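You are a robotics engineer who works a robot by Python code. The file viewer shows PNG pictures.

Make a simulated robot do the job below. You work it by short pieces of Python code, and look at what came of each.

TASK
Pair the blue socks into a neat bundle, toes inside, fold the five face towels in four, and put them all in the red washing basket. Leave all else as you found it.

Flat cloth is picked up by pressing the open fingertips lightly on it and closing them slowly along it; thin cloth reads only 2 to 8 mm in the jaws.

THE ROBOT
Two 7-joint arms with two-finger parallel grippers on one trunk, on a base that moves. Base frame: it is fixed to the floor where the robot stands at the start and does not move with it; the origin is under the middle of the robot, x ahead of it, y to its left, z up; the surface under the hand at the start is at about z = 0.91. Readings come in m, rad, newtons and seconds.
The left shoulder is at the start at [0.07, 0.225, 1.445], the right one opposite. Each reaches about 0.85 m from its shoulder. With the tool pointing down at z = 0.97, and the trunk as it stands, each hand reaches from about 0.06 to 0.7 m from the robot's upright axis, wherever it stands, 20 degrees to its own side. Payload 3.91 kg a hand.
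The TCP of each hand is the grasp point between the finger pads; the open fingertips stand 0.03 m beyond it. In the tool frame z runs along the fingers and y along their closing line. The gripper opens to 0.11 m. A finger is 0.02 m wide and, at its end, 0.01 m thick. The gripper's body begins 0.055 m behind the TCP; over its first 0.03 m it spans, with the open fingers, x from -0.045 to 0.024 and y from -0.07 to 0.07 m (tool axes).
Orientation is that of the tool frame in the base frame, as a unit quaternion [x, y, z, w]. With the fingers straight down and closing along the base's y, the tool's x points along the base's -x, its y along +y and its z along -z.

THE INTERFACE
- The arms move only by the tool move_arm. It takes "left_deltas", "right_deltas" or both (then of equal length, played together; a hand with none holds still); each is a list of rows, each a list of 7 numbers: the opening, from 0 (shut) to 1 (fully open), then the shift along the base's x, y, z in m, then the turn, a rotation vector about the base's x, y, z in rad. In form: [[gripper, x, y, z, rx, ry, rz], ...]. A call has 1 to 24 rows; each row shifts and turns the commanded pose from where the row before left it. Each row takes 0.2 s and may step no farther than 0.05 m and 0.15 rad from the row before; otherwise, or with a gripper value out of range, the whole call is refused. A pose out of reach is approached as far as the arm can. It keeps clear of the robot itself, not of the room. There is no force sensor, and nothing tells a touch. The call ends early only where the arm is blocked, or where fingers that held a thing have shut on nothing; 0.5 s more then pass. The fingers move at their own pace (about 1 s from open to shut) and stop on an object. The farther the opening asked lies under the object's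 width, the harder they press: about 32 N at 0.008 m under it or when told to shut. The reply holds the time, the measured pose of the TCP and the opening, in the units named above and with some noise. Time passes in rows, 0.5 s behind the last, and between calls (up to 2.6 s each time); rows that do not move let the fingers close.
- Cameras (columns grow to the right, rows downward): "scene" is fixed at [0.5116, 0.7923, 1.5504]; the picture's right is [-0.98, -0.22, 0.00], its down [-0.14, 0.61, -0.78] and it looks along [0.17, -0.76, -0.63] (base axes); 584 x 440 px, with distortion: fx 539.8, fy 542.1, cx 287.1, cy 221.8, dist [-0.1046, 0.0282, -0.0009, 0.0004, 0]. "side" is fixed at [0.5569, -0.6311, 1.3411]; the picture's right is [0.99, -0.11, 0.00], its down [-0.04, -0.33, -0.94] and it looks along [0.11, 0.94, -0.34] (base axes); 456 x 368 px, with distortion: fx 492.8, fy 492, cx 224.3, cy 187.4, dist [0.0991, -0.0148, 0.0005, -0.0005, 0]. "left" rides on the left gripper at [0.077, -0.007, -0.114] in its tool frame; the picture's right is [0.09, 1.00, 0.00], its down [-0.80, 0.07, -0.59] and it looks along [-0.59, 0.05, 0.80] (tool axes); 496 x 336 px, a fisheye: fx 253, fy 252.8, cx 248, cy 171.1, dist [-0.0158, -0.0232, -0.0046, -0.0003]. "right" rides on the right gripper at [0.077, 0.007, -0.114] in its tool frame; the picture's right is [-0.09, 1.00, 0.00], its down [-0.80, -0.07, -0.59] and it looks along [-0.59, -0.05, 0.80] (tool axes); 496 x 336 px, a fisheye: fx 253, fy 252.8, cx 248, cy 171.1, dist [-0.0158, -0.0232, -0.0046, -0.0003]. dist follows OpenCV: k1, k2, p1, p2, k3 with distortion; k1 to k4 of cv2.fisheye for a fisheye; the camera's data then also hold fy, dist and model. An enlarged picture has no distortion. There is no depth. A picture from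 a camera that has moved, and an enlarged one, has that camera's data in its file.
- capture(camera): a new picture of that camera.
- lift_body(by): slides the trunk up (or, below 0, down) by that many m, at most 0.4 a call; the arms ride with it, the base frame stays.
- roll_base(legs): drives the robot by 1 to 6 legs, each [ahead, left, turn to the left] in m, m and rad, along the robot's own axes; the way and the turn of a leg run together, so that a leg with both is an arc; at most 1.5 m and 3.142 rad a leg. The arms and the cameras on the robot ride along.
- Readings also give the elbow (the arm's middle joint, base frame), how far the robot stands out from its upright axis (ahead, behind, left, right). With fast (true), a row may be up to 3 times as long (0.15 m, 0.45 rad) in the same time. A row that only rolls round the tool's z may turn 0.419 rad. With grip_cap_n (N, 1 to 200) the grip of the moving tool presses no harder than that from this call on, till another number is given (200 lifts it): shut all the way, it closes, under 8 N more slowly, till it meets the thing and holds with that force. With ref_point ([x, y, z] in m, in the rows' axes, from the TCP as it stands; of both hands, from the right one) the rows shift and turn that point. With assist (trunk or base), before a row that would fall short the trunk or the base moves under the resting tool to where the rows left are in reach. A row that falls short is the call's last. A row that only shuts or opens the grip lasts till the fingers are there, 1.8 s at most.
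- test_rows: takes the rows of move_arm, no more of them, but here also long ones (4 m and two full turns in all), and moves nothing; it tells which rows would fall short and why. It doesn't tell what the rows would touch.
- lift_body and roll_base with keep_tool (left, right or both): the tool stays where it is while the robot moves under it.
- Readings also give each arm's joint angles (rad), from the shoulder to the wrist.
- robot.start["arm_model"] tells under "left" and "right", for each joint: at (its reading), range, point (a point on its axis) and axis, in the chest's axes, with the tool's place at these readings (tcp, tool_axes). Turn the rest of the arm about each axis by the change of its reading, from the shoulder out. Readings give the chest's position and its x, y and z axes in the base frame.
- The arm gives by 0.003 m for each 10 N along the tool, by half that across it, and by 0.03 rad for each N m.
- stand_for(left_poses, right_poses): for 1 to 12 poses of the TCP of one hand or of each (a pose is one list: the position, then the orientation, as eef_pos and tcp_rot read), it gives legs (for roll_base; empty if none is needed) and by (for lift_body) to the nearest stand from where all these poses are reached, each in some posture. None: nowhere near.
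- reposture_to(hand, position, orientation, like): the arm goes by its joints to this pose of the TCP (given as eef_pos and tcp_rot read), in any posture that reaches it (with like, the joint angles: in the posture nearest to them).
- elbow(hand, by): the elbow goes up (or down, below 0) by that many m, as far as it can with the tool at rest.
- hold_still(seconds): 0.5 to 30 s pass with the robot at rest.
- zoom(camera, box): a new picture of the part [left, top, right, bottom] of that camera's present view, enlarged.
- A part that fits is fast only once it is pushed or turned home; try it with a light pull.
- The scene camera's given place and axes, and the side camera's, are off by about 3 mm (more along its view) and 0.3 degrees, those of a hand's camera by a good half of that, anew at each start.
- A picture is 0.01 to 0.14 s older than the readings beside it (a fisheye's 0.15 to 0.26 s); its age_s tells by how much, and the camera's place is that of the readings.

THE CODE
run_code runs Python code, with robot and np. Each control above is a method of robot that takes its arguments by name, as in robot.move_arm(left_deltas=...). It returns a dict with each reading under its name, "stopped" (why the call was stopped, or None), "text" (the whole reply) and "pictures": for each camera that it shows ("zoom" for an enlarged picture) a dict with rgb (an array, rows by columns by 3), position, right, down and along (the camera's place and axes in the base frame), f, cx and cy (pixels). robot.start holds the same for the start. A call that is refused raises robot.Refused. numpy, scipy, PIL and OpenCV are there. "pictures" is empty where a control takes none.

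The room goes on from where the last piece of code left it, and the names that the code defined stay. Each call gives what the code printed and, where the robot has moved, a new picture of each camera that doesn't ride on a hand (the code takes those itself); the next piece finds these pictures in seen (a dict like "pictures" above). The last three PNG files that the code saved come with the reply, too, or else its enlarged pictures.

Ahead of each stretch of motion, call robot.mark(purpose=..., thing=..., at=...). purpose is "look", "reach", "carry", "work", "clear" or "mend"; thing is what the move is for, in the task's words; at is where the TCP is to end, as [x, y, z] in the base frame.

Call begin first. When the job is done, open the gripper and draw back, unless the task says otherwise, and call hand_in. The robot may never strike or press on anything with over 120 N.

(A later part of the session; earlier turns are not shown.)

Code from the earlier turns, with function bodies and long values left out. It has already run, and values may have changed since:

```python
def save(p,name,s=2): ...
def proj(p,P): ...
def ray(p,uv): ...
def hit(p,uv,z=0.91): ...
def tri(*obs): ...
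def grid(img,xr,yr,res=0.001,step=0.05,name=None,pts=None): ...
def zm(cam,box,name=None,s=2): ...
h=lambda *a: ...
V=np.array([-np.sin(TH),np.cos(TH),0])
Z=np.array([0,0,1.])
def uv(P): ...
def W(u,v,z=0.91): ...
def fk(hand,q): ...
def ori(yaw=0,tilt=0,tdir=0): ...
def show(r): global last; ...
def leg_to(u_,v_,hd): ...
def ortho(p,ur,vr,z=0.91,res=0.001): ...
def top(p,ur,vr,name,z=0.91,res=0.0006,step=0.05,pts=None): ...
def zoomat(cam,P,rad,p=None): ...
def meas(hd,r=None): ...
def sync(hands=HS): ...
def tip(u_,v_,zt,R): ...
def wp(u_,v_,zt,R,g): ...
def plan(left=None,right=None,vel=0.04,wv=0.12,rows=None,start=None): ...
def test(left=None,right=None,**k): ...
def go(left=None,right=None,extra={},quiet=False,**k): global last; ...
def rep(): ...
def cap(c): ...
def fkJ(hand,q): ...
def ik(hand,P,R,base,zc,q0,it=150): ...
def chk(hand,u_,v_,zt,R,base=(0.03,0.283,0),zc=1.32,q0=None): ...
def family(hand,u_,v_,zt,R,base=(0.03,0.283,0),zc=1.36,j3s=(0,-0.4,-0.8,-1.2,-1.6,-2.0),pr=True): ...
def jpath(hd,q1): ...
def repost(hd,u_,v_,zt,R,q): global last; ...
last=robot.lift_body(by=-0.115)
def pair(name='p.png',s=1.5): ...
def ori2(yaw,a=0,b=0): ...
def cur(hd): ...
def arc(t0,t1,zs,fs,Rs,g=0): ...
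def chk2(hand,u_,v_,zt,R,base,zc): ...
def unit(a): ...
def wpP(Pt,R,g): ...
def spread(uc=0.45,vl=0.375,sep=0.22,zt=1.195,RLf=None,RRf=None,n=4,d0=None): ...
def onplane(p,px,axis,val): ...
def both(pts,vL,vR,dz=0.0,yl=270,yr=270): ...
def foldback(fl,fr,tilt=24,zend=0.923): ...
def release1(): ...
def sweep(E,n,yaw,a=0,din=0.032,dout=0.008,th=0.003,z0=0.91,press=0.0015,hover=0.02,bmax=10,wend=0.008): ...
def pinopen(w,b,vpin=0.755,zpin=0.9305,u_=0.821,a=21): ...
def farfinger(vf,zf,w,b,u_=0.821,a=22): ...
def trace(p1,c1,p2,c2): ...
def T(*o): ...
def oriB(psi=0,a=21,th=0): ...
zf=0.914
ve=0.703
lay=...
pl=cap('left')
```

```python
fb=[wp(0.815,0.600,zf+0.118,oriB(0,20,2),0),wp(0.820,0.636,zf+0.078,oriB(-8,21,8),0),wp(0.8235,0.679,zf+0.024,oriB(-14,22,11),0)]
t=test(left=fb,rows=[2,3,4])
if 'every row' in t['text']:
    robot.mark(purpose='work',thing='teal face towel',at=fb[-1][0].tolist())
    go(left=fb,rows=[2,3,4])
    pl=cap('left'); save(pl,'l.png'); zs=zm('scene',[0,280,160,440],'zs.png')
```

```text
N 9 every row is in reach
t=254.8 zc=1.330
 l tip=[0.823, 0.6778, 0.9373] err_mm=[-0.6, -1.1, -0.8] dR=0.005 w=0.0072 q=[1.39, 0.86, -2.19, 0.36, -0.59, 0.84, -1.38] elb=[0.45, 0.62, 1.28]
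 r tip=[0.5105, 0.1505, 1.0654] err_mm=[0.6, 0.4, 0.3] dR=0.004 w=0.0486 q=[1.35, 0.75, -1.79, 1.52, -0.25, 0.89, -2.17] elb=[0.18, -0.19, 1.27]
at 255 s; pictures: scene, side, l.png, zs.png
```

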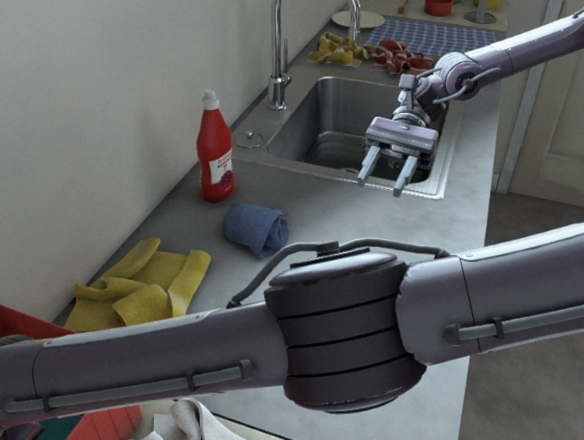

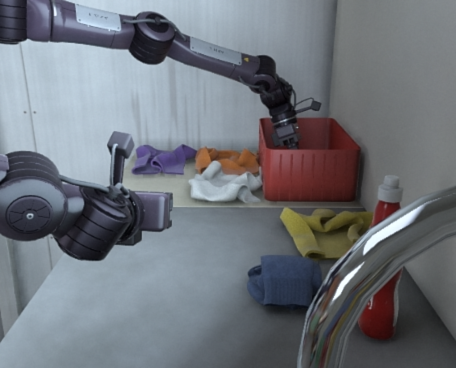

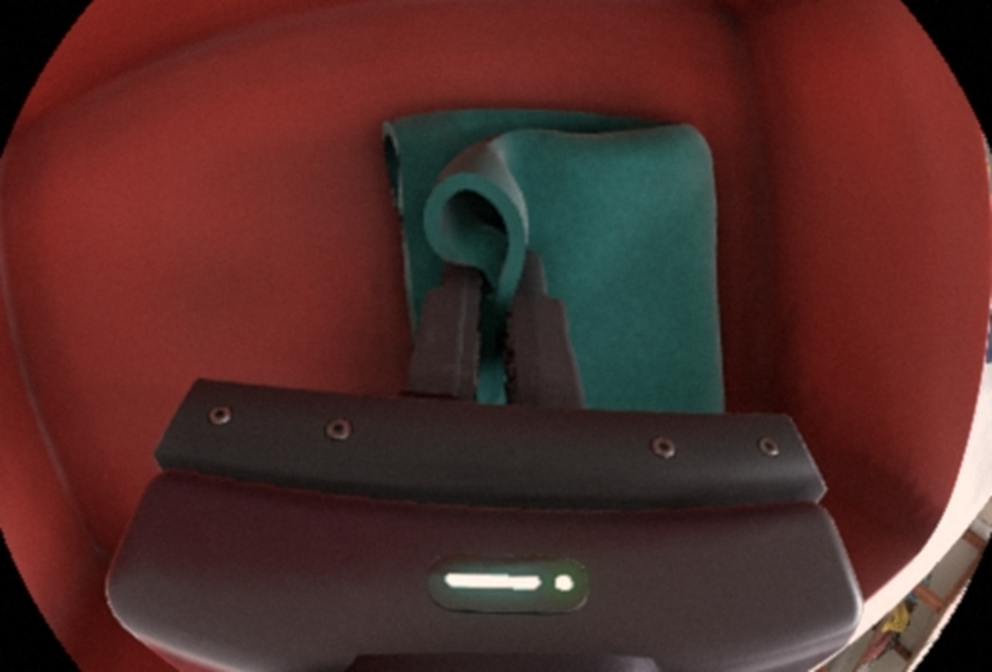

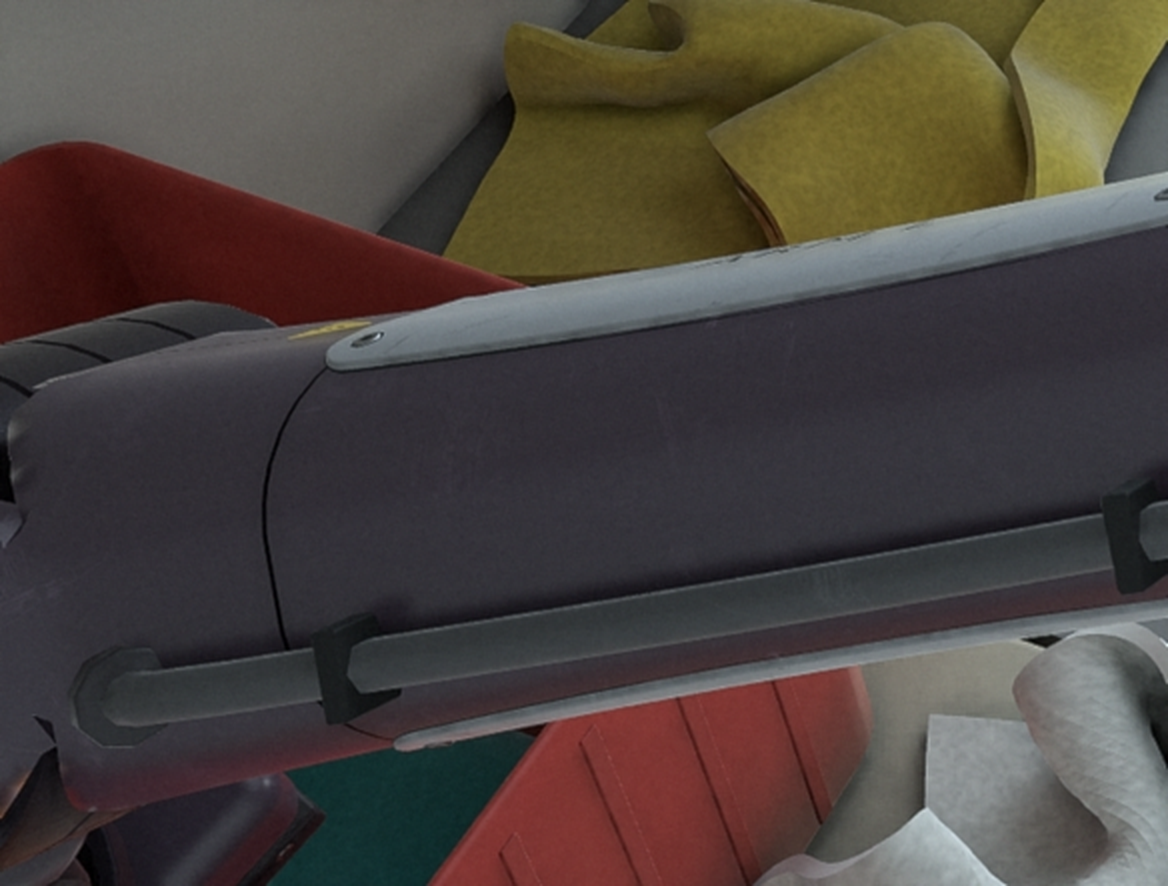

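```python
for q,z in (((385,128),0.921),((402,240),0.918),((412,330),0.918),((710,150),0.932),((718,280),0.928),((723,410),0.928),((520,130),0.94),((520,110),0.922),((690,125),0.936)):
    print(q,uv(hit(pl,h(*q),z)))
```

```text
(385, 128) [0.8761 0.7039 0.921 ]
(402, 240) [0.8364 0.7046 0.918 ]
(412, 330) [0.8039 0.7073 0.918 ]
(710, 150) [0.8549 0.5841 0.932 ]
(718, 280) [0.8013 0.583  0.928 ]
(723, 410) [0.7407 0.5809 0.928 ]
(520, 130) [0.8662 0.6632 0.94  ]
(520, 110) [0.8756 0.6564 0.922 ]
(690, 125) [0.8647 0.5952 0.936 ]
at 255 s; pictures: none, as the robot has not moved
```

```python
rl=[wp(0.8235,0.679,0.944,oriB(-14,22,11),0.04),wp(0.821,0.686,0.972,oriB(-12,22,10),0.06),wp(0.812,0.68,1.04,oriB(-6,21,5),0.06),wp(0.79,0.645,1.10,oriB(0,20,0),0.05)]
t=test(left=rl,rows=[3,2,2,2])
if 'every row' in t['text']:
    robot.mark(purpose='clear',thing='teal face towel',at=rl[-1][0].tolist())
    go(left=rl,rows=[3,2,2,2])
    pl=cap('left'); save(pl,'l.png'); zl=zm('left',[150,30,350,230],'zl.png')
```

```text
N 9 every row is in reach
t=258.3 zc=1.330
 l tip=[0.7884, 0.6435, 1.0995] err_mm=[-1.6, -1.4, -0.5] dR=0.005 w=0.0498 q=[2.01, 1.14, -2.1, 1.09, -1.2, 0.12, -1.26] elb=[0.4, 0.69, 1.38]
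 r tip=[0.5106, 0.1506, 1.0654] err_mm=[0.7, 0.5, 0.3] dR=0.004 w=0.0486 q=[1.35, 0.75, -1.79, 1.52, -0.25, 0.89, -2.17] elb=[0.18, -0.19, 1.27]
at 258 s; pictures: scene, side, l.png, zl.png
```

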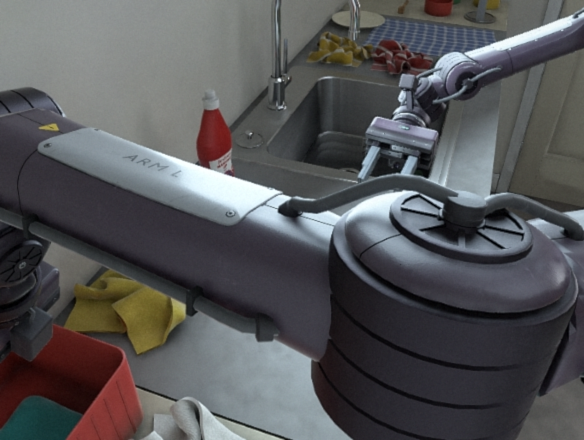

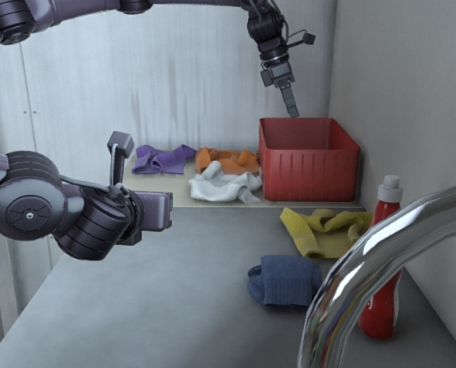

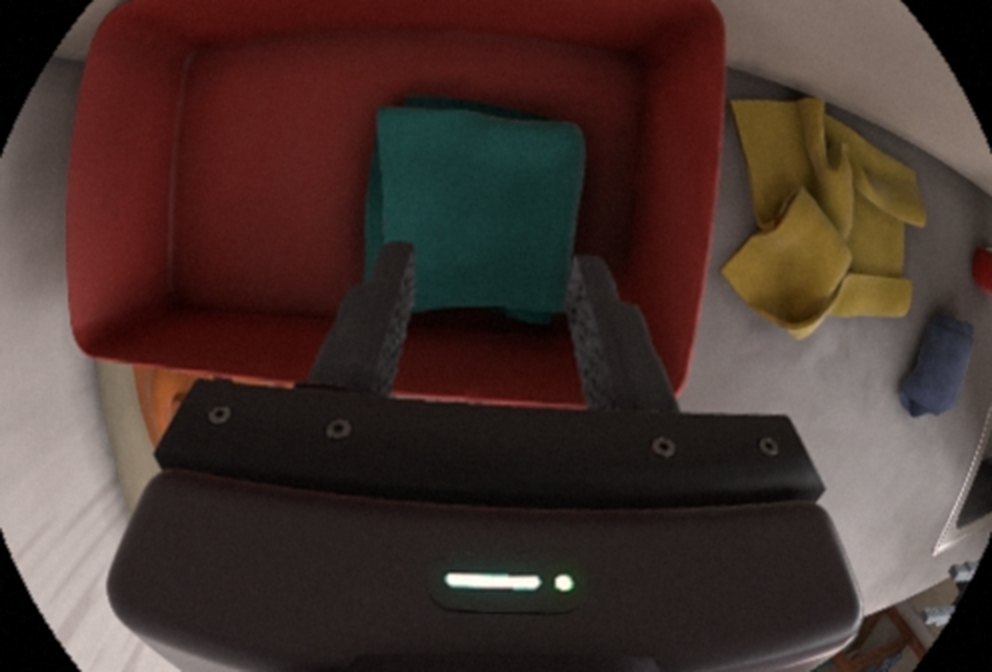

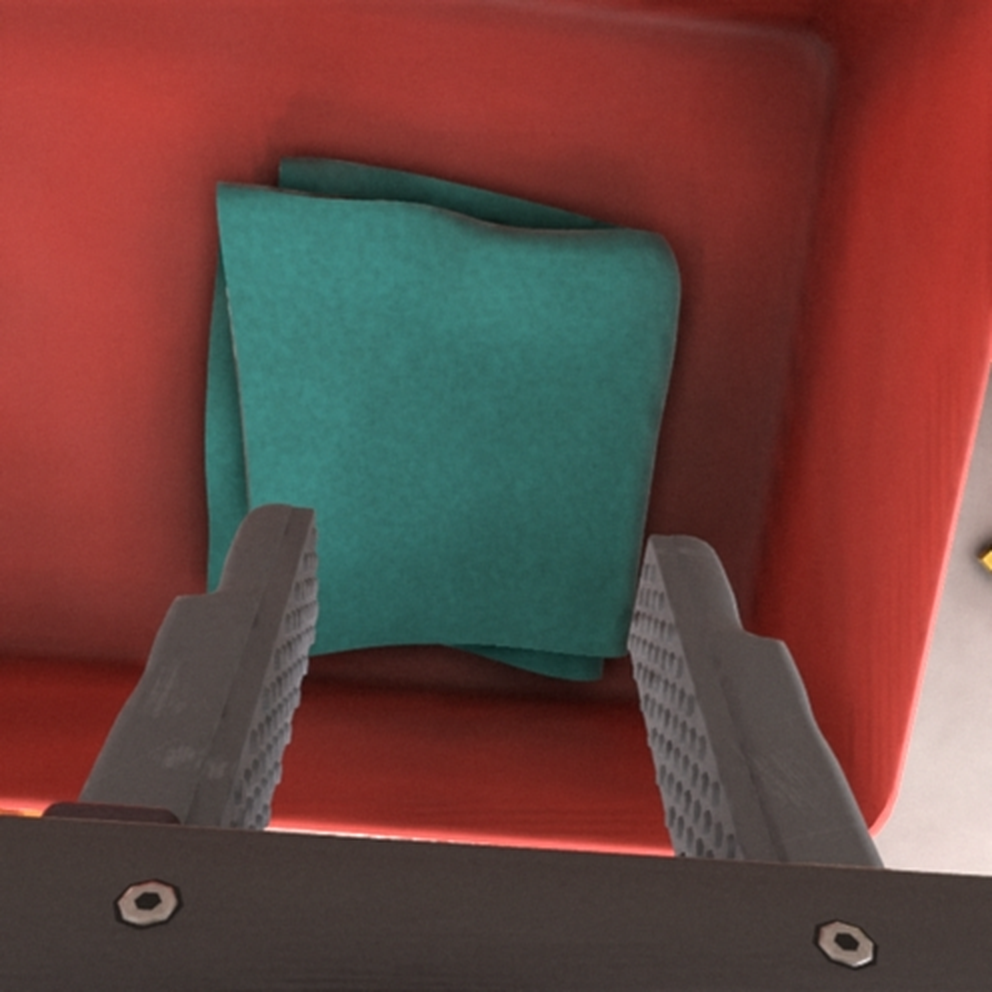

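```python
top(zl,(0.71,0.92),(0.55,0.76),'t.png',z=0.928,res=0.0003,step=0.02)
zy=zm('left',[345,30,480,190],'zy.png')
top(zy,(0.70,0.96),(0.20,0.52),'t2.png',z=0.914,res=0.0004,step=0.05)
```

```text
at 258 s; pictures: t.png, zy.png, t2.png
```

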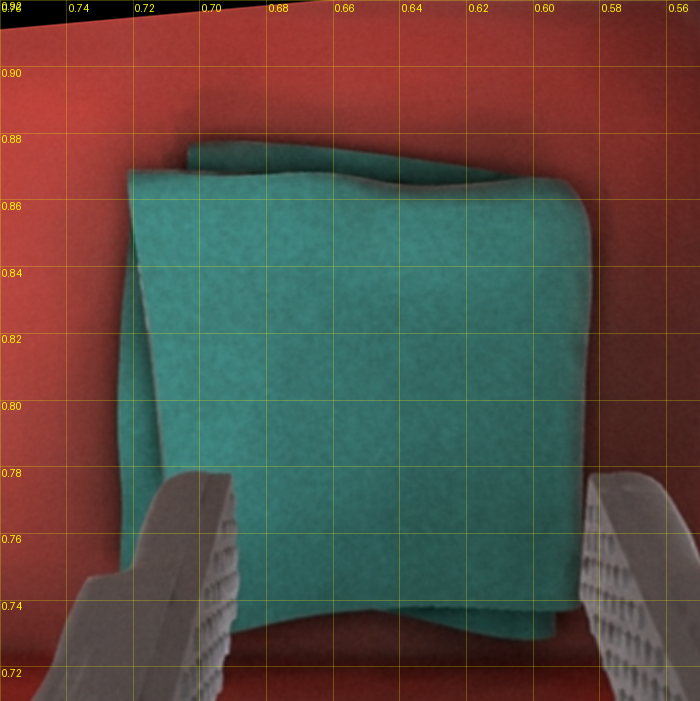

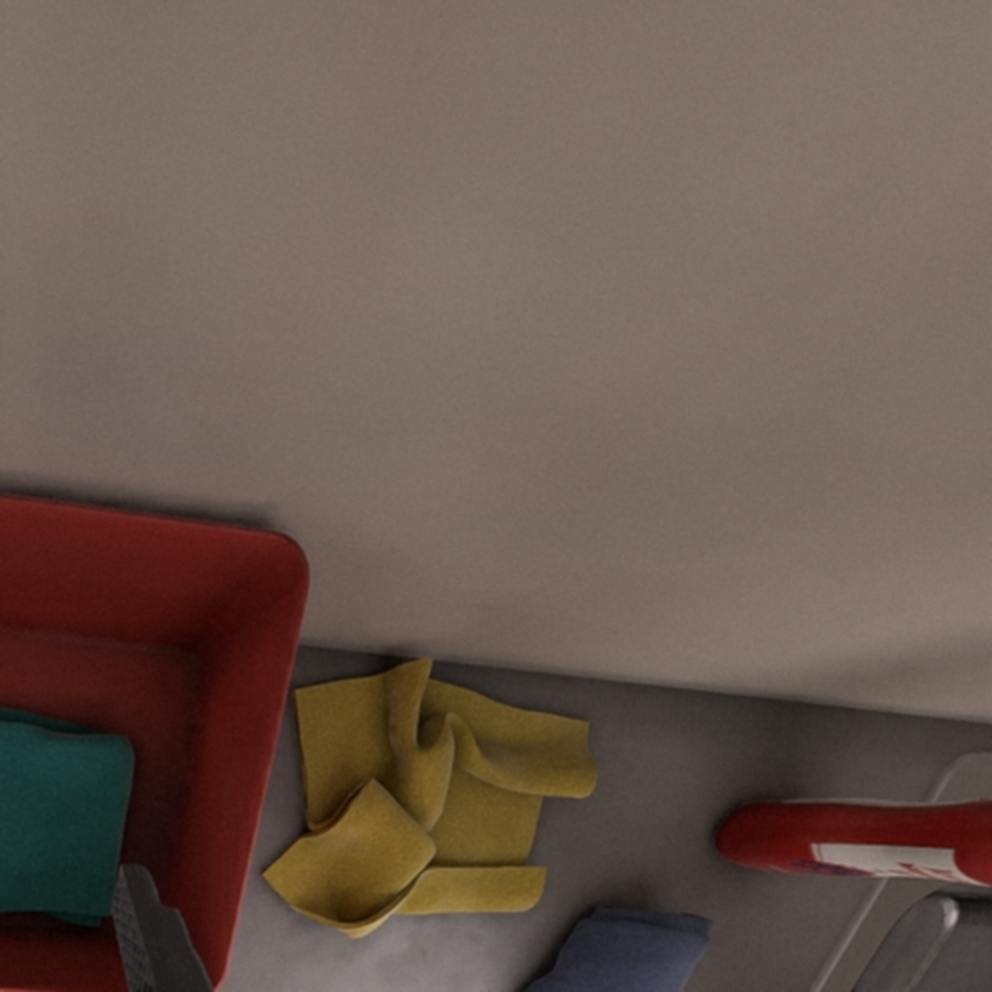

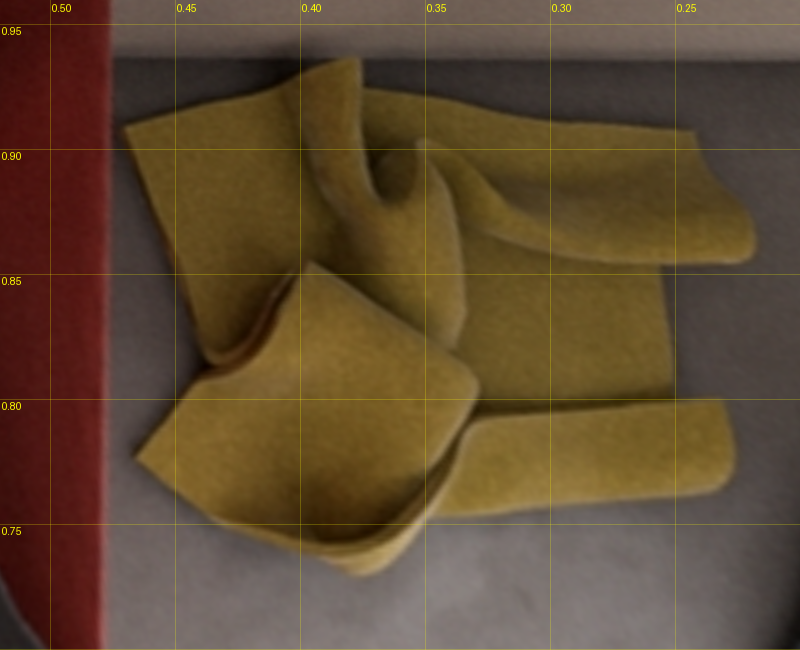

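```python
print(uv(hit(zy,h(263,876),0.913)), uv(hit(zy,h(300,910),0.913)), uv(hit(zy,h(305,835),0.914)))
Y1=np.array([0.778,0.466]); eb=unit(np.array([-0.63,-0.78])); n=np.array([0.78,-0.63])
E=Y1+0.015*eb
for a0 in (4,8,12):
    ws=sweep(E,n,231,a=a0)
    ap=[wp(0.775,0.54,1.095,ori2(200,18,0),0.045),wp(0.772,0.46,1.02,ori2(226,a0+3,2),0.04)]
    t=test(left=ap+ws)
```

```text
[0.7752 0.4634 0.913 ] [0.7497 0.4261 0.913 ] [0.8095 0.4375 0.914 ]
N 11 every row is in reach
N 11 every row is in reach
N 11 every row is in reach
at 258 s; pictures: scene, side
```

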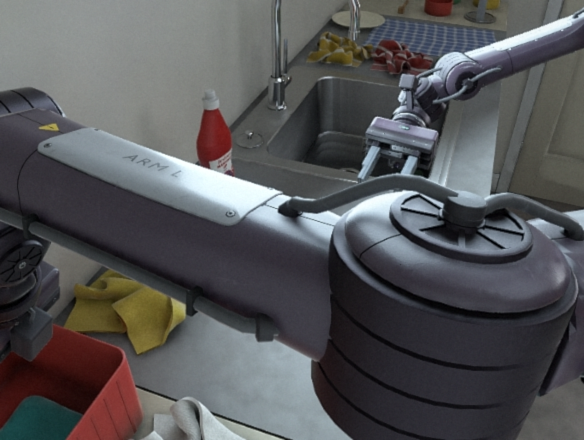

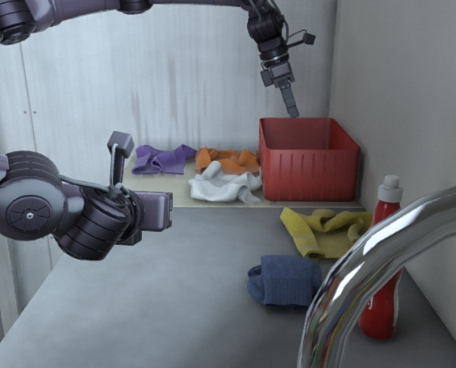

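```python
Y1=np.array([0.777,0.465]); E=Y1+0.015*eb; a0=6
ws=sweep(E,n,232,a=a0,hover=0.028)
ap=[wp(0.775,0.54,1.095,ori2(200,18,0),0.045),wp(0.772,0.455,1.02,ori2(226,a0+3,2),0.04)]
robot.mark(purpose='reach',thing='yellow face towel',at=ws[-1][0].tolist())
go(left=ap+ws[:1],rows=[3,4,3])
pl=cap('left'); save(pl,'l.png'); zl=zm('left',[170,80,330,220],'zl.png'); zs=zm('scene',[60,240,220,380],'zs.png')
```

```text
t=261.4 zc=1.329
 l tip=[0.7761, 0.4444, 0.9387] err_mm=[-0.9, -1.4, -0.3] dR=0.004 w=0.0399 q=[1.54, 0.57, -1.98, 0.76, -1.17, 0.18, -0.06] elb=[0.48, 0.53, 1.31]
 r tip=[0.5105, 0.1498, 1.0653] err_mm=[0.6, -0.3, 0.2] dR=0.004 w=0.0486 q=[1.35, 0.75, -1.79, 1.52, -0.25, 0.88, -2.17] elb=[0.18, -0.19, 1.27]
at 261 s; pictures: scene, side, l.png, zl.png, zs.png
```

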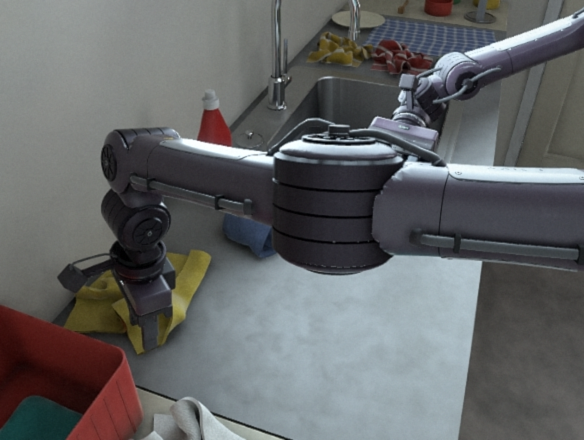

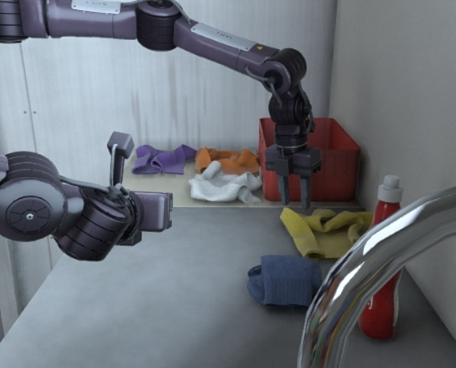

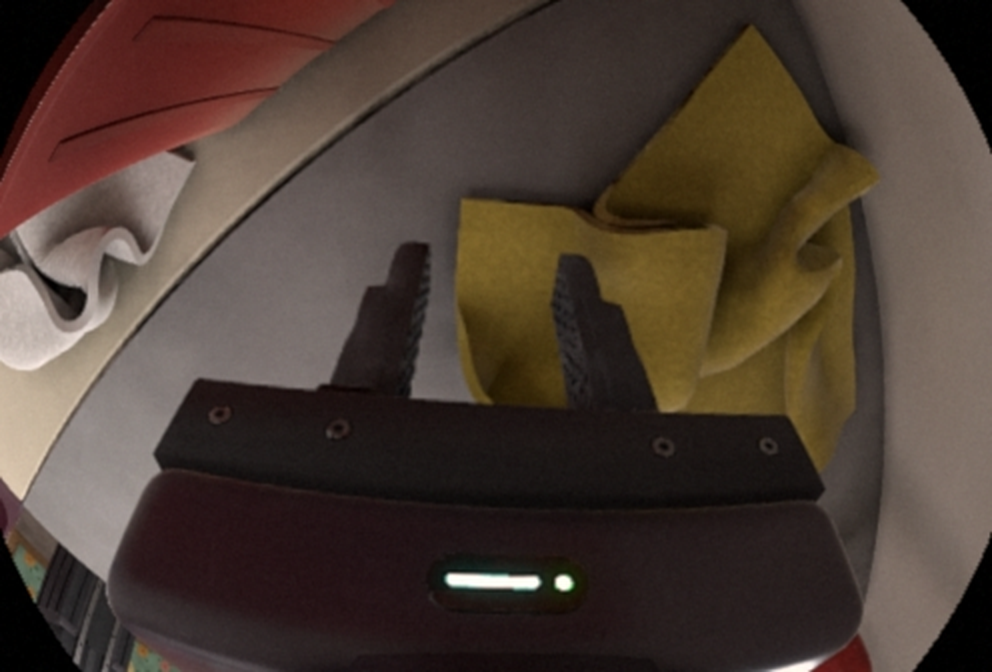

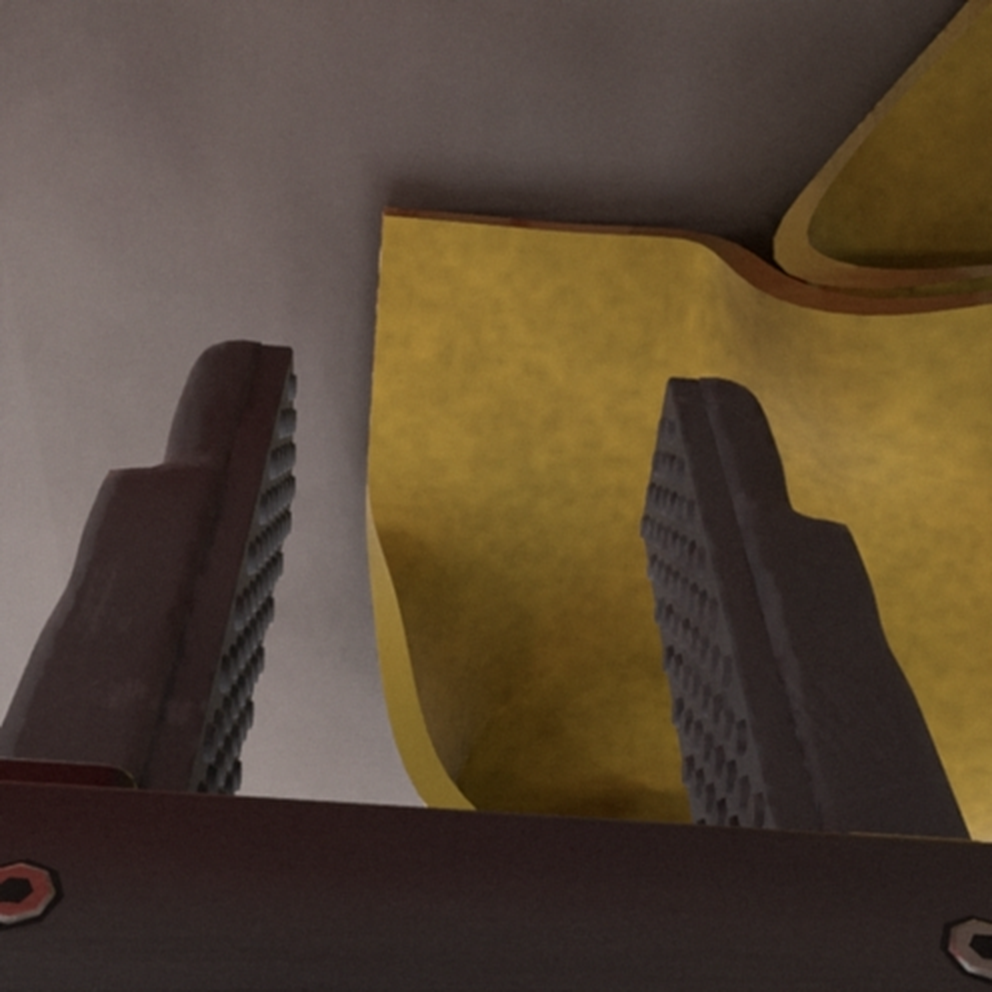

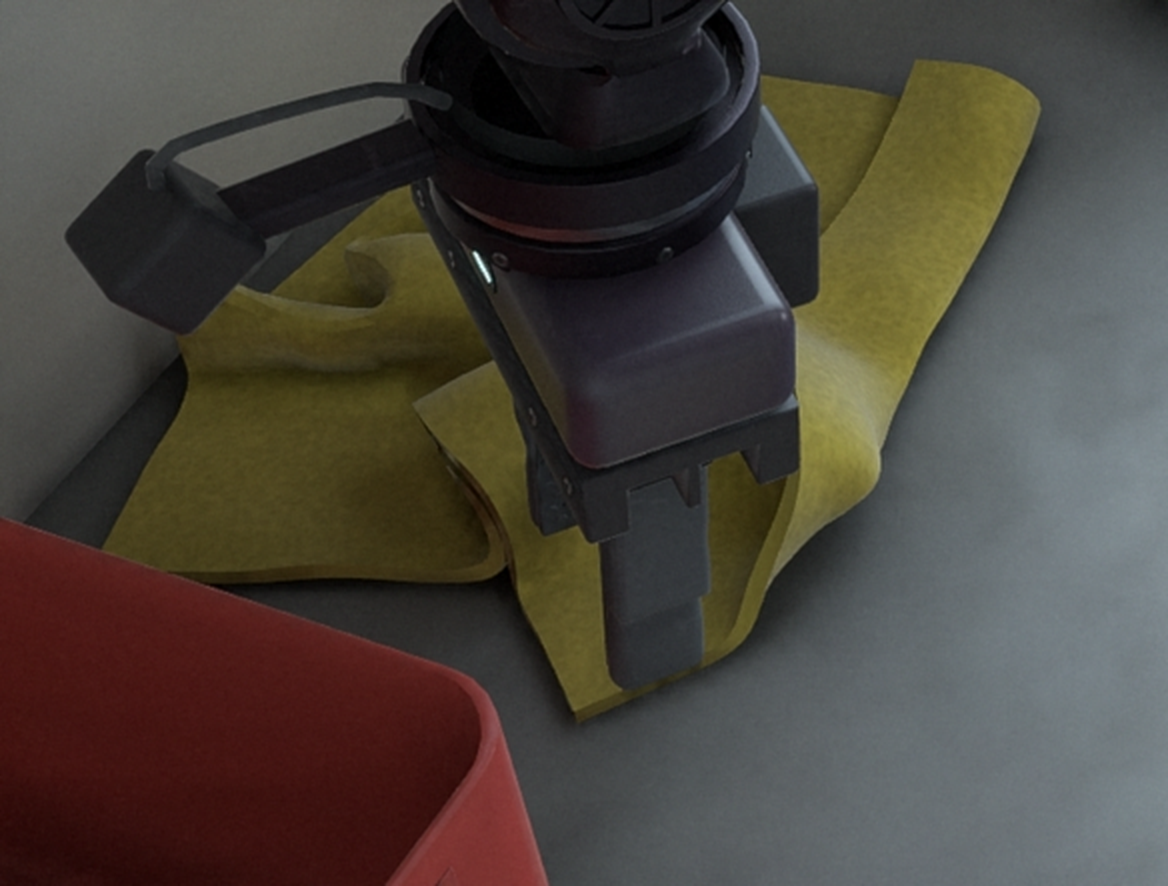

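```python
c0=uv(hit(zl,h(383,217),0.914)); c1=uv(hit(zl,h(368,480),0.914)); c2=uv(hit(zl,h(690,238),0.914))
print(c0,c1,c2,np.linalg.norm(c1-c0),np.linalg.norm(c2-c0),unit(c1-c0),unit(c2-c0))
T((zl,h(383,217)),(zs,h(575,713)))
```

```text
[0.7764 0.4635 0.914 ] [0.7547 0.4362 0.914 ] [0.8063 0.4401 0.914 ] 0.03493354881573073 0.03798686239144943 [-0.6213 -0.7836  0.    ] [ 0.787 -0.617  0.   ]
[0.7781 0.4665 0.9153] [3. 3.]
at 261 s; pictures: none, as the robot has not moved
```

```python
E=c0[:2]+0.014*eb
ws=sweep(E,n,232,a=a0,din=0.030)
go(left=ws[1:]+[ws[-1]],rows=[2,3,4,1])
w=last['left_gripper_width']; assert 0.003<w<0.010,w
c=cur('left')
up=[wp(c[0]-0.012,c[1]-0.012,0.98,ori2(228,12,0),0),wp(0.70,0.41,1.11,ori2(212,26,0),0),wp(0.62,0.395,1.24,ori2(192,42,0),0),wp(0.57,0.39,1.31,ori2(180,50,0),0)]
t=test(left=up,rows=[3,4,4,4])
if 'every row' in t['text']:
    robot.mark(purpose='work',thing='yellow face towel',at=up[-1][0].tolist())
    go(left=up,rows=[3,4,4,4])
    pl,pr=pair('p.png')
```

```text
t=263.5 zc=1.330
 l tip=[0.7868, 0.4352, 0.9135] err_mm=[-1.1, -0.9, 1.9] dR=0.006 w=0.0042 q=[1.48, 0.63, -1.93, 0.82, -1.02, 0.13, -0.04] elb=[0.47, 0.55, 1.3]
 r tip=[0.51, 0.1496, 1.0657] err_mm=[-0.0, -0.4, 0.5] dR=0.005 w=0.0486 q=[1.35, 0.75, -1.79, 1.52, -0.25, 0.88, -2.17] elb=[0.18, -0.19, 1.27]
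N 15 every row is in reach
t=267.1 zc=1.330
 l tip=[0.5691, 0.3881, 1.3093] err_mm=[-1.0, -1.9, -0.8] dR=0.004 w=0.0042 q=[2.89, 0.9, -2.17, 2.4, -1.47, -0.01, 0.08] elb=[0.32, 0.67, 1.52]
 r tip=[0.511, 0.1494, 1.0651] err_mm=[1.0, -0.6, 0.0] dR=0.004 w=0.0486 q=[1.35, 0.74, -1.79, 1.52, -0.25, 0.89, -2.17] elb=[0.18, -0.19, 1.27]
at 267 s; pictures: scene, side, p.png
```

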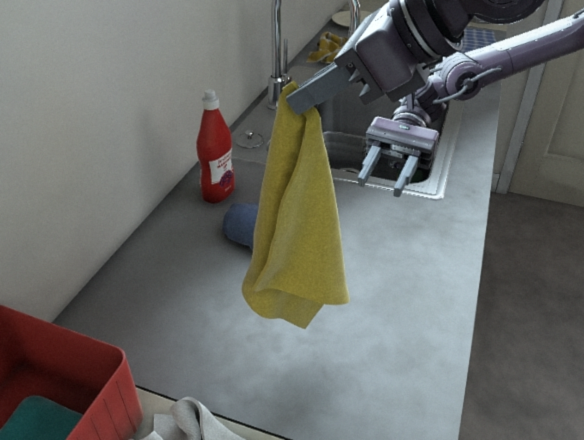

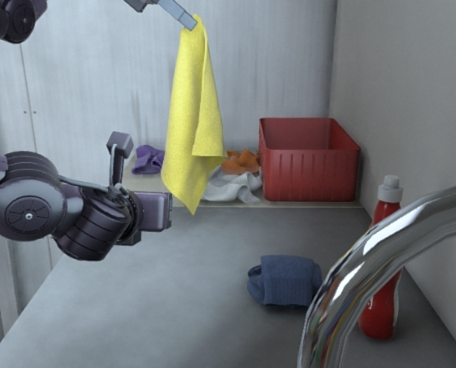

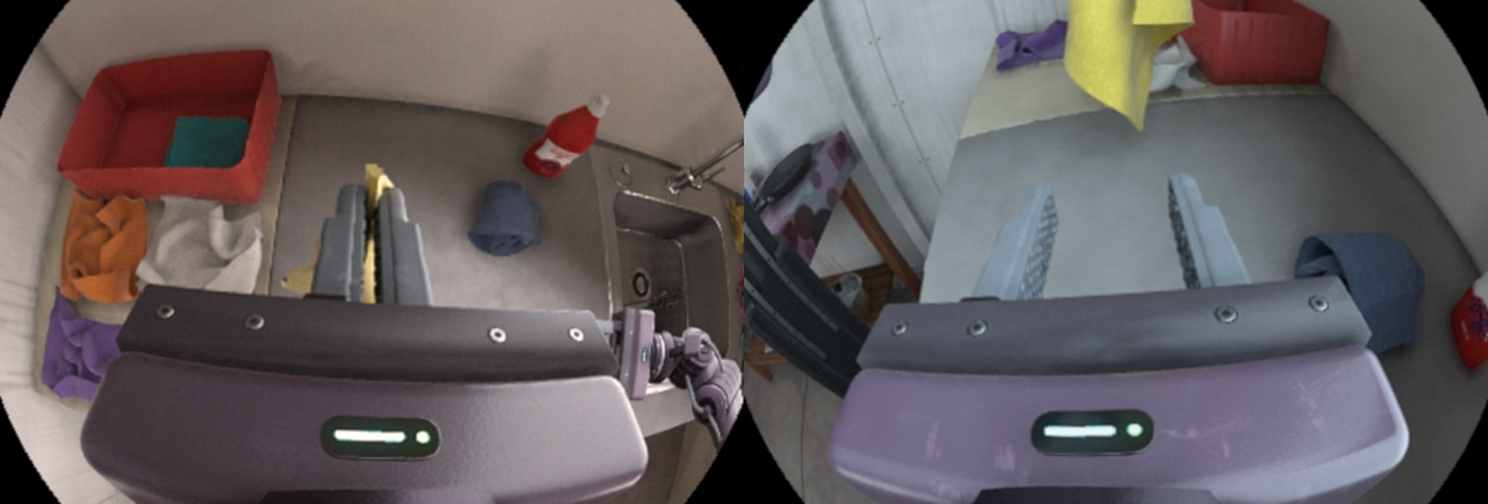

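```python
zs=zm('scene',[190,60,410,340],'zs.png'); zd=zm('side',[110,0,290,225],'zd.png'); zr=zm('right',[190,0,330,100],'zr.png')
```

```text
at 271 s; pictures: zs.png, zd.png, zr.png
```

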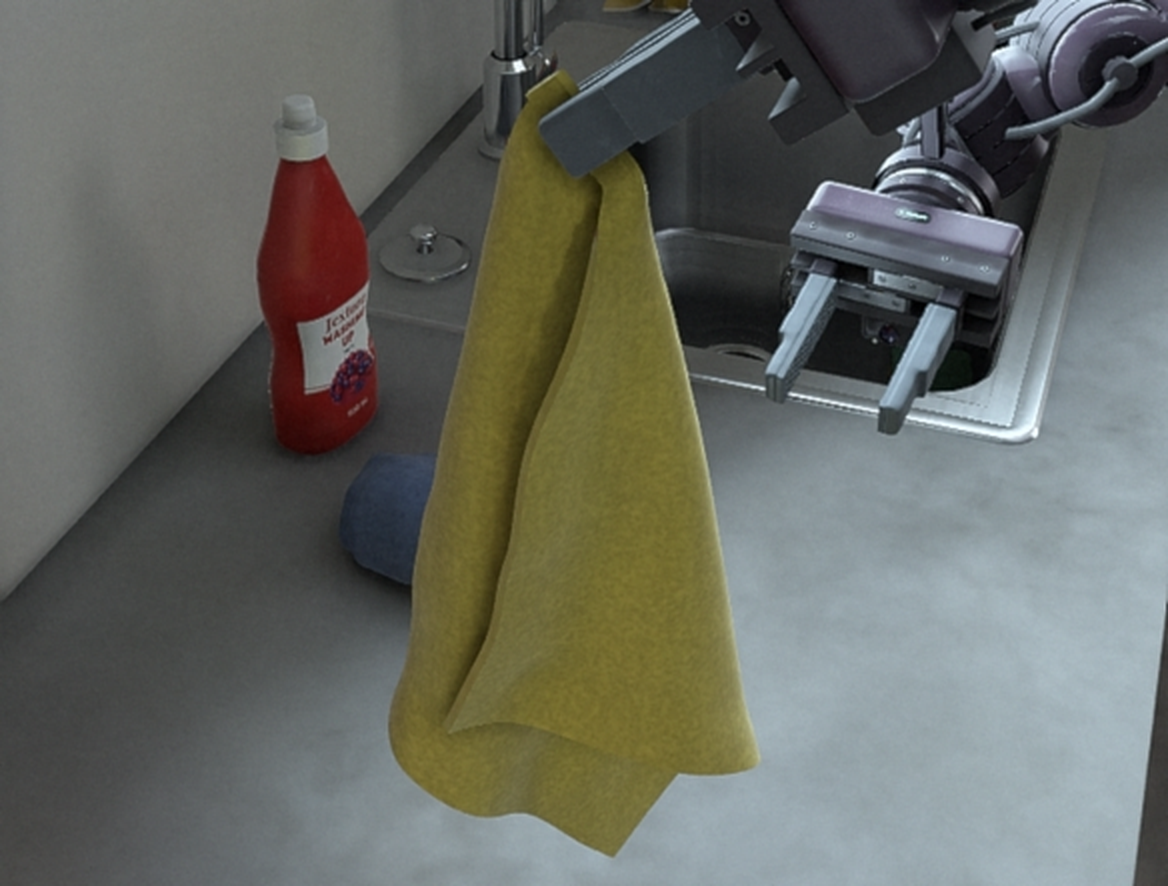

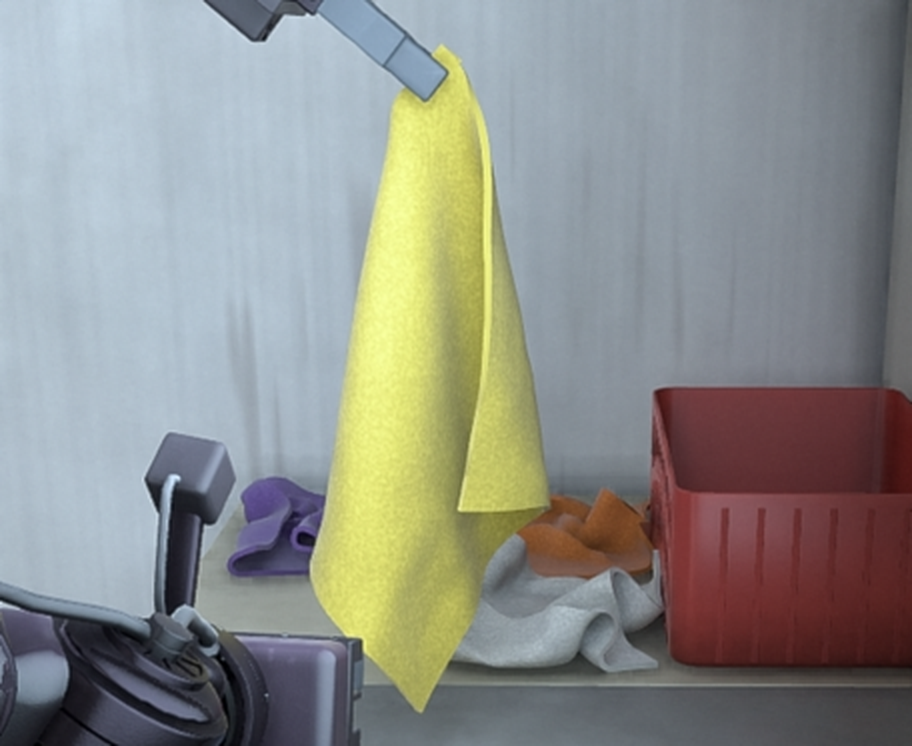

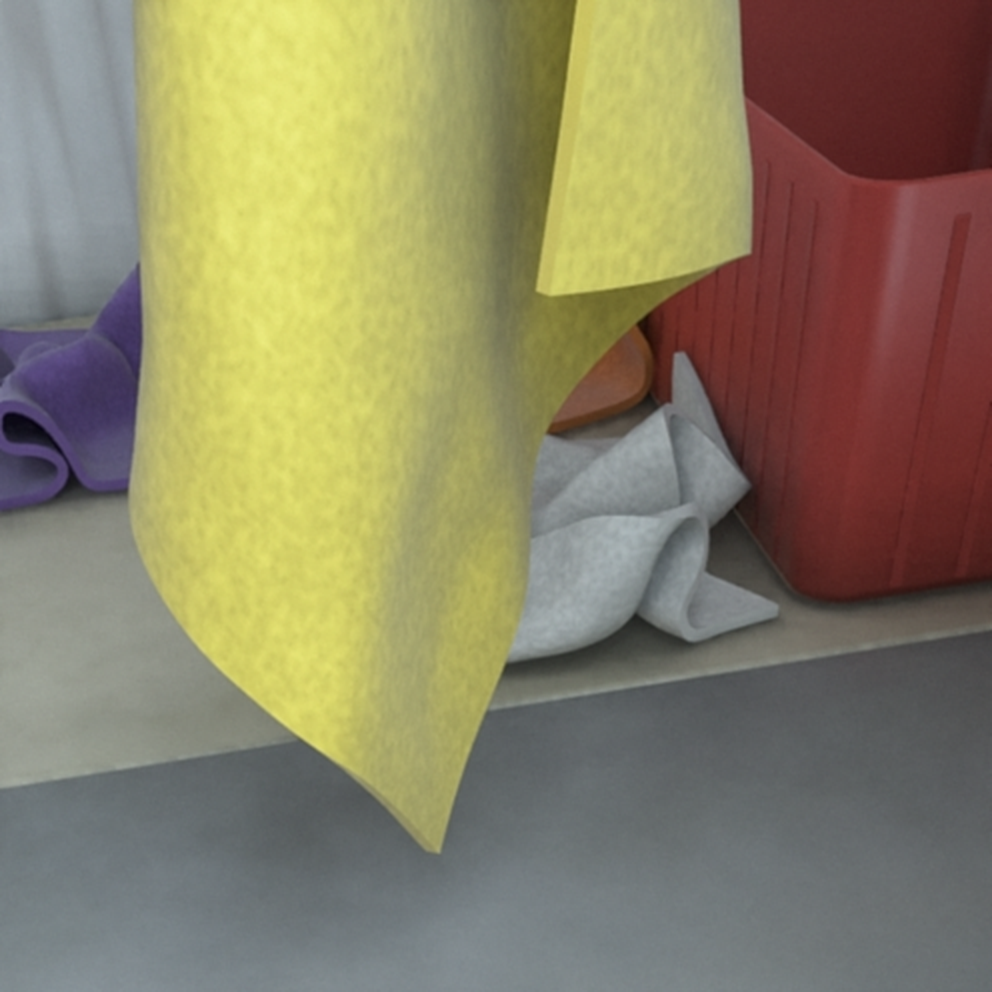

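```python
print('corner'); C=T((zd,h(460,511)),(zr,h(545,293)))
print('flap fold'); T((zd,h(549,507)),(zr,h(750,253)))
print('lowest'); T((zd,h(420,712)),(zr,h(438,853)),(zs,h(613,856)))
print('edge up'); trace(zr,[(560,150),(585,10)],zd,[(460,511),(470,440),(480,370),(487,300),(487,200)])
print('E1 corner',onplane(zs,h(447,733),Z,1.075))
print('body u-edge',onplane(zr,h(530,500),V,0.37),onplane(zr,h(130,500),V,0.39))
zd2=zm('side',[110,0,290,225]); print(np.abs(zd2['rgb'].astype(int)-zd['rgb']).mean())
zl=zm('left',[150,90,330,230],'zl.png')
```

```text
corner
[0.5775 0.375  1.0757] [0.5 0.5]
flap fold
[0.6298 0.3989 1.071 ] [0. 0.]
lowest
[0.5489 0.3709 0.9498] [2.5 3.2 1. ]
edge up
(560, 150) [0.581  0.3766 1.0991] 0.0002
(585, 10) [0.5844 0.3715 1.1205] 0.0001
E1 corner [0.5996 0.4341 1.075 ]
body u-edge [0.5727 0.37   1.0382] [0.4826 0.39   1.0438]
1.5475263785021087
at 273 s; pictures: zl.png
```

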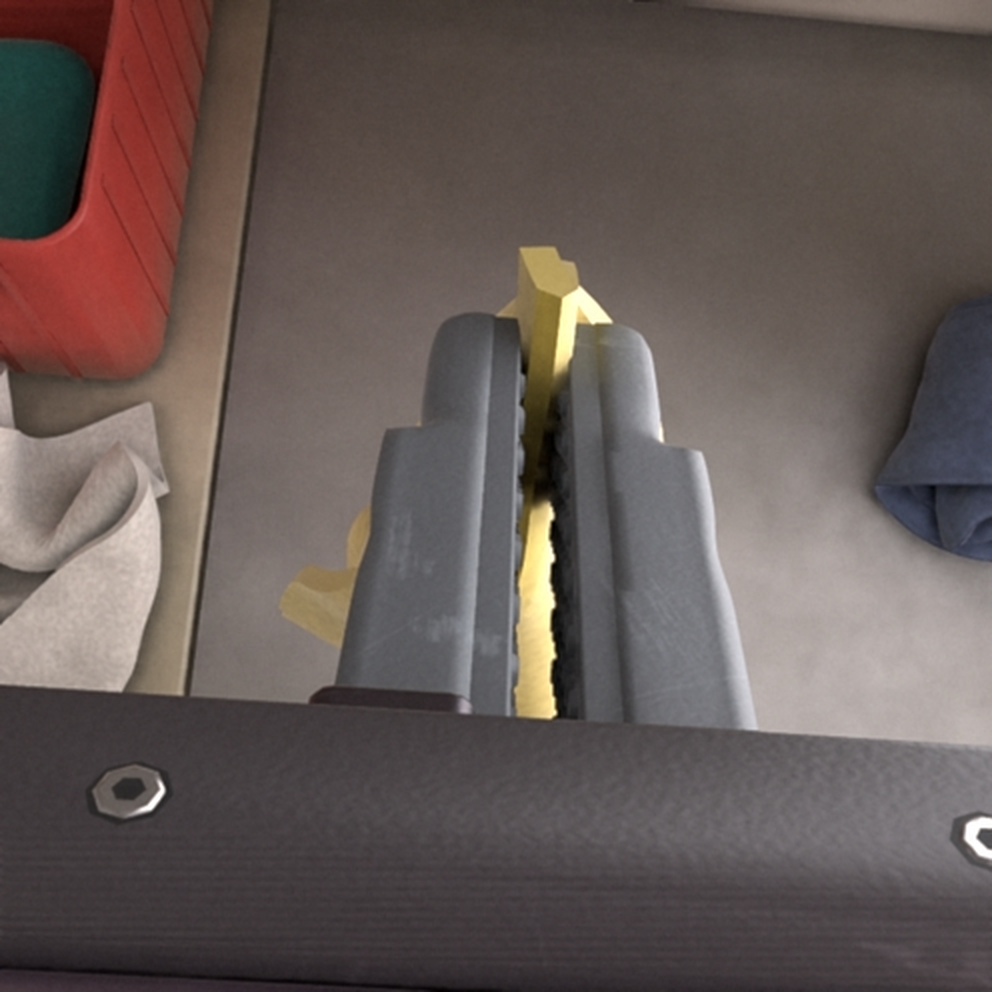

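```python
zs=zm('scene',[190,60,410,340],'zs.png'); zr=zm('right',[190,0,330,100],'zr.png')
trace(zs,[(613,856),(570,836),(530,815),(480,815),(440,800),(405,772),(389,735)],zr,[(438,853),(470,760),(500,680),(528,590),(535,470),(570,395),(640,320),(720,268),(750,253)])
print()
trace(zs,[(613,856),(645,812),(678,773),(720,773),(758,765)],zr,[(438,853),(350,770),(230,670),(160,590),(130,510)])
print(uv(zr['position']),uv(zd['position']),uv(zs['position']))
```

```text
(613, 856) [0.5487 0.3741 0.955 ] 0.0001
(570, 836) [0.5643 0.389  0.979 ] 0.0003
(530, 815) [0.5778 0.4017 1.001 ] 0.0
(480, 815) [0.5892 0.4287 1.0258] 0.0001
(440, 800) [0.6025 0.437  1.0383] 0.0004
(405, 772) [0.6169 0.4373 1.0496] 0.0003
(389, 735) [0.6279 0.4281 1.0582] 0.0003

(613, 856) [0.5476 0.3712 0.9509] 0.0019
(645, 812) [0.5402 0.3543 0.9663] 0.0
(678, 773) [0.5285 0.3447 0.9865] 0.0
(720, 773) [0.5076 0.3562 1.0063] 0.0001
(758, 765) [0.4902 0.3651 1.0267] 0.0
[0.4999 0.0298 1.1774] [ 0.6297 -0.5585  1.3411] [0.4112 0.8487 1.5504]
at 273 s; pictures: zs.png, zr.png
```

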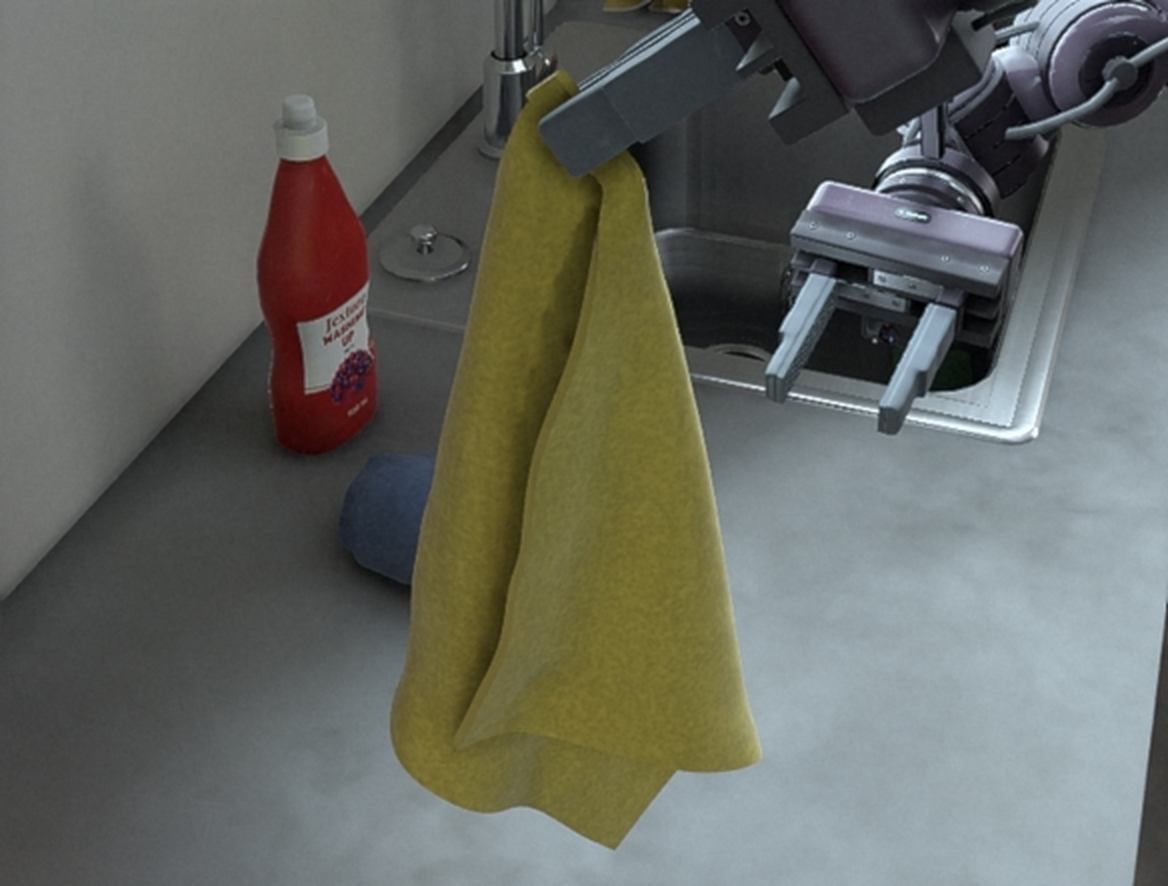

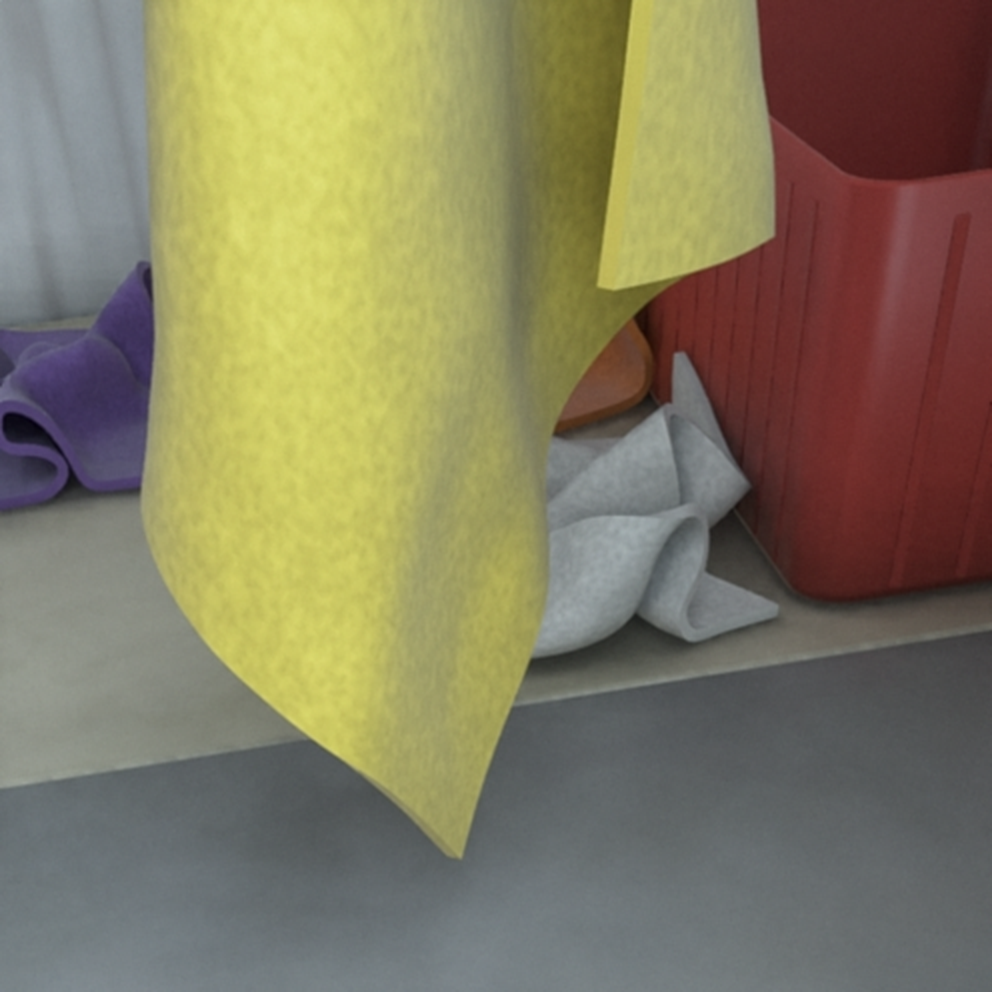

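```python
Rp=ori2(250,75,0)
so=[wp(0.574,0.305,1.112,Rp,0.044)]
t=test(right=so)
if 'every row' in t['text']:
    robot.mark(purpose='reach',thing='yellow face towel',at=wp(0.599,0.38,1.095,Rp,0)[0].tolist())
    go(right=so,rows=[6])
    pr=cap('right'); pd=cap('side'); 
    zr=zm('right',[150,30,350,230],'zr.png'); zd=zm('side',[130,60,270,200],'zd.png'); zs=zm('scene',[190,130,410,340],'zs.png')
```

```text
N 5 every row is in reach
t=275.4 zc=1.330
 l tip=[0.5685, 0.3893, 1.3095] err_mm=[-1.5, -0.6, -0.6] dR=0.004 w=0.0042 q=[2.89, 0.9, -2.17, 2.41, -1.47, -0.01, 0.08] elb=[0.32, 0.67, 1.52]
 r tip=[0.5739, 0.3042, 1.1122] err_mm=[-0.0, -0.8, 0.2] dR=0.004 w=0.0456 q=[1.3, 0.45, -1.64, 1.57, -0.21, 0.36, -1.95] elb=[0.24, -0.14, 1.25]
at 276 s; pictures: scene, side, zr.png, zd.png, zs.png
```

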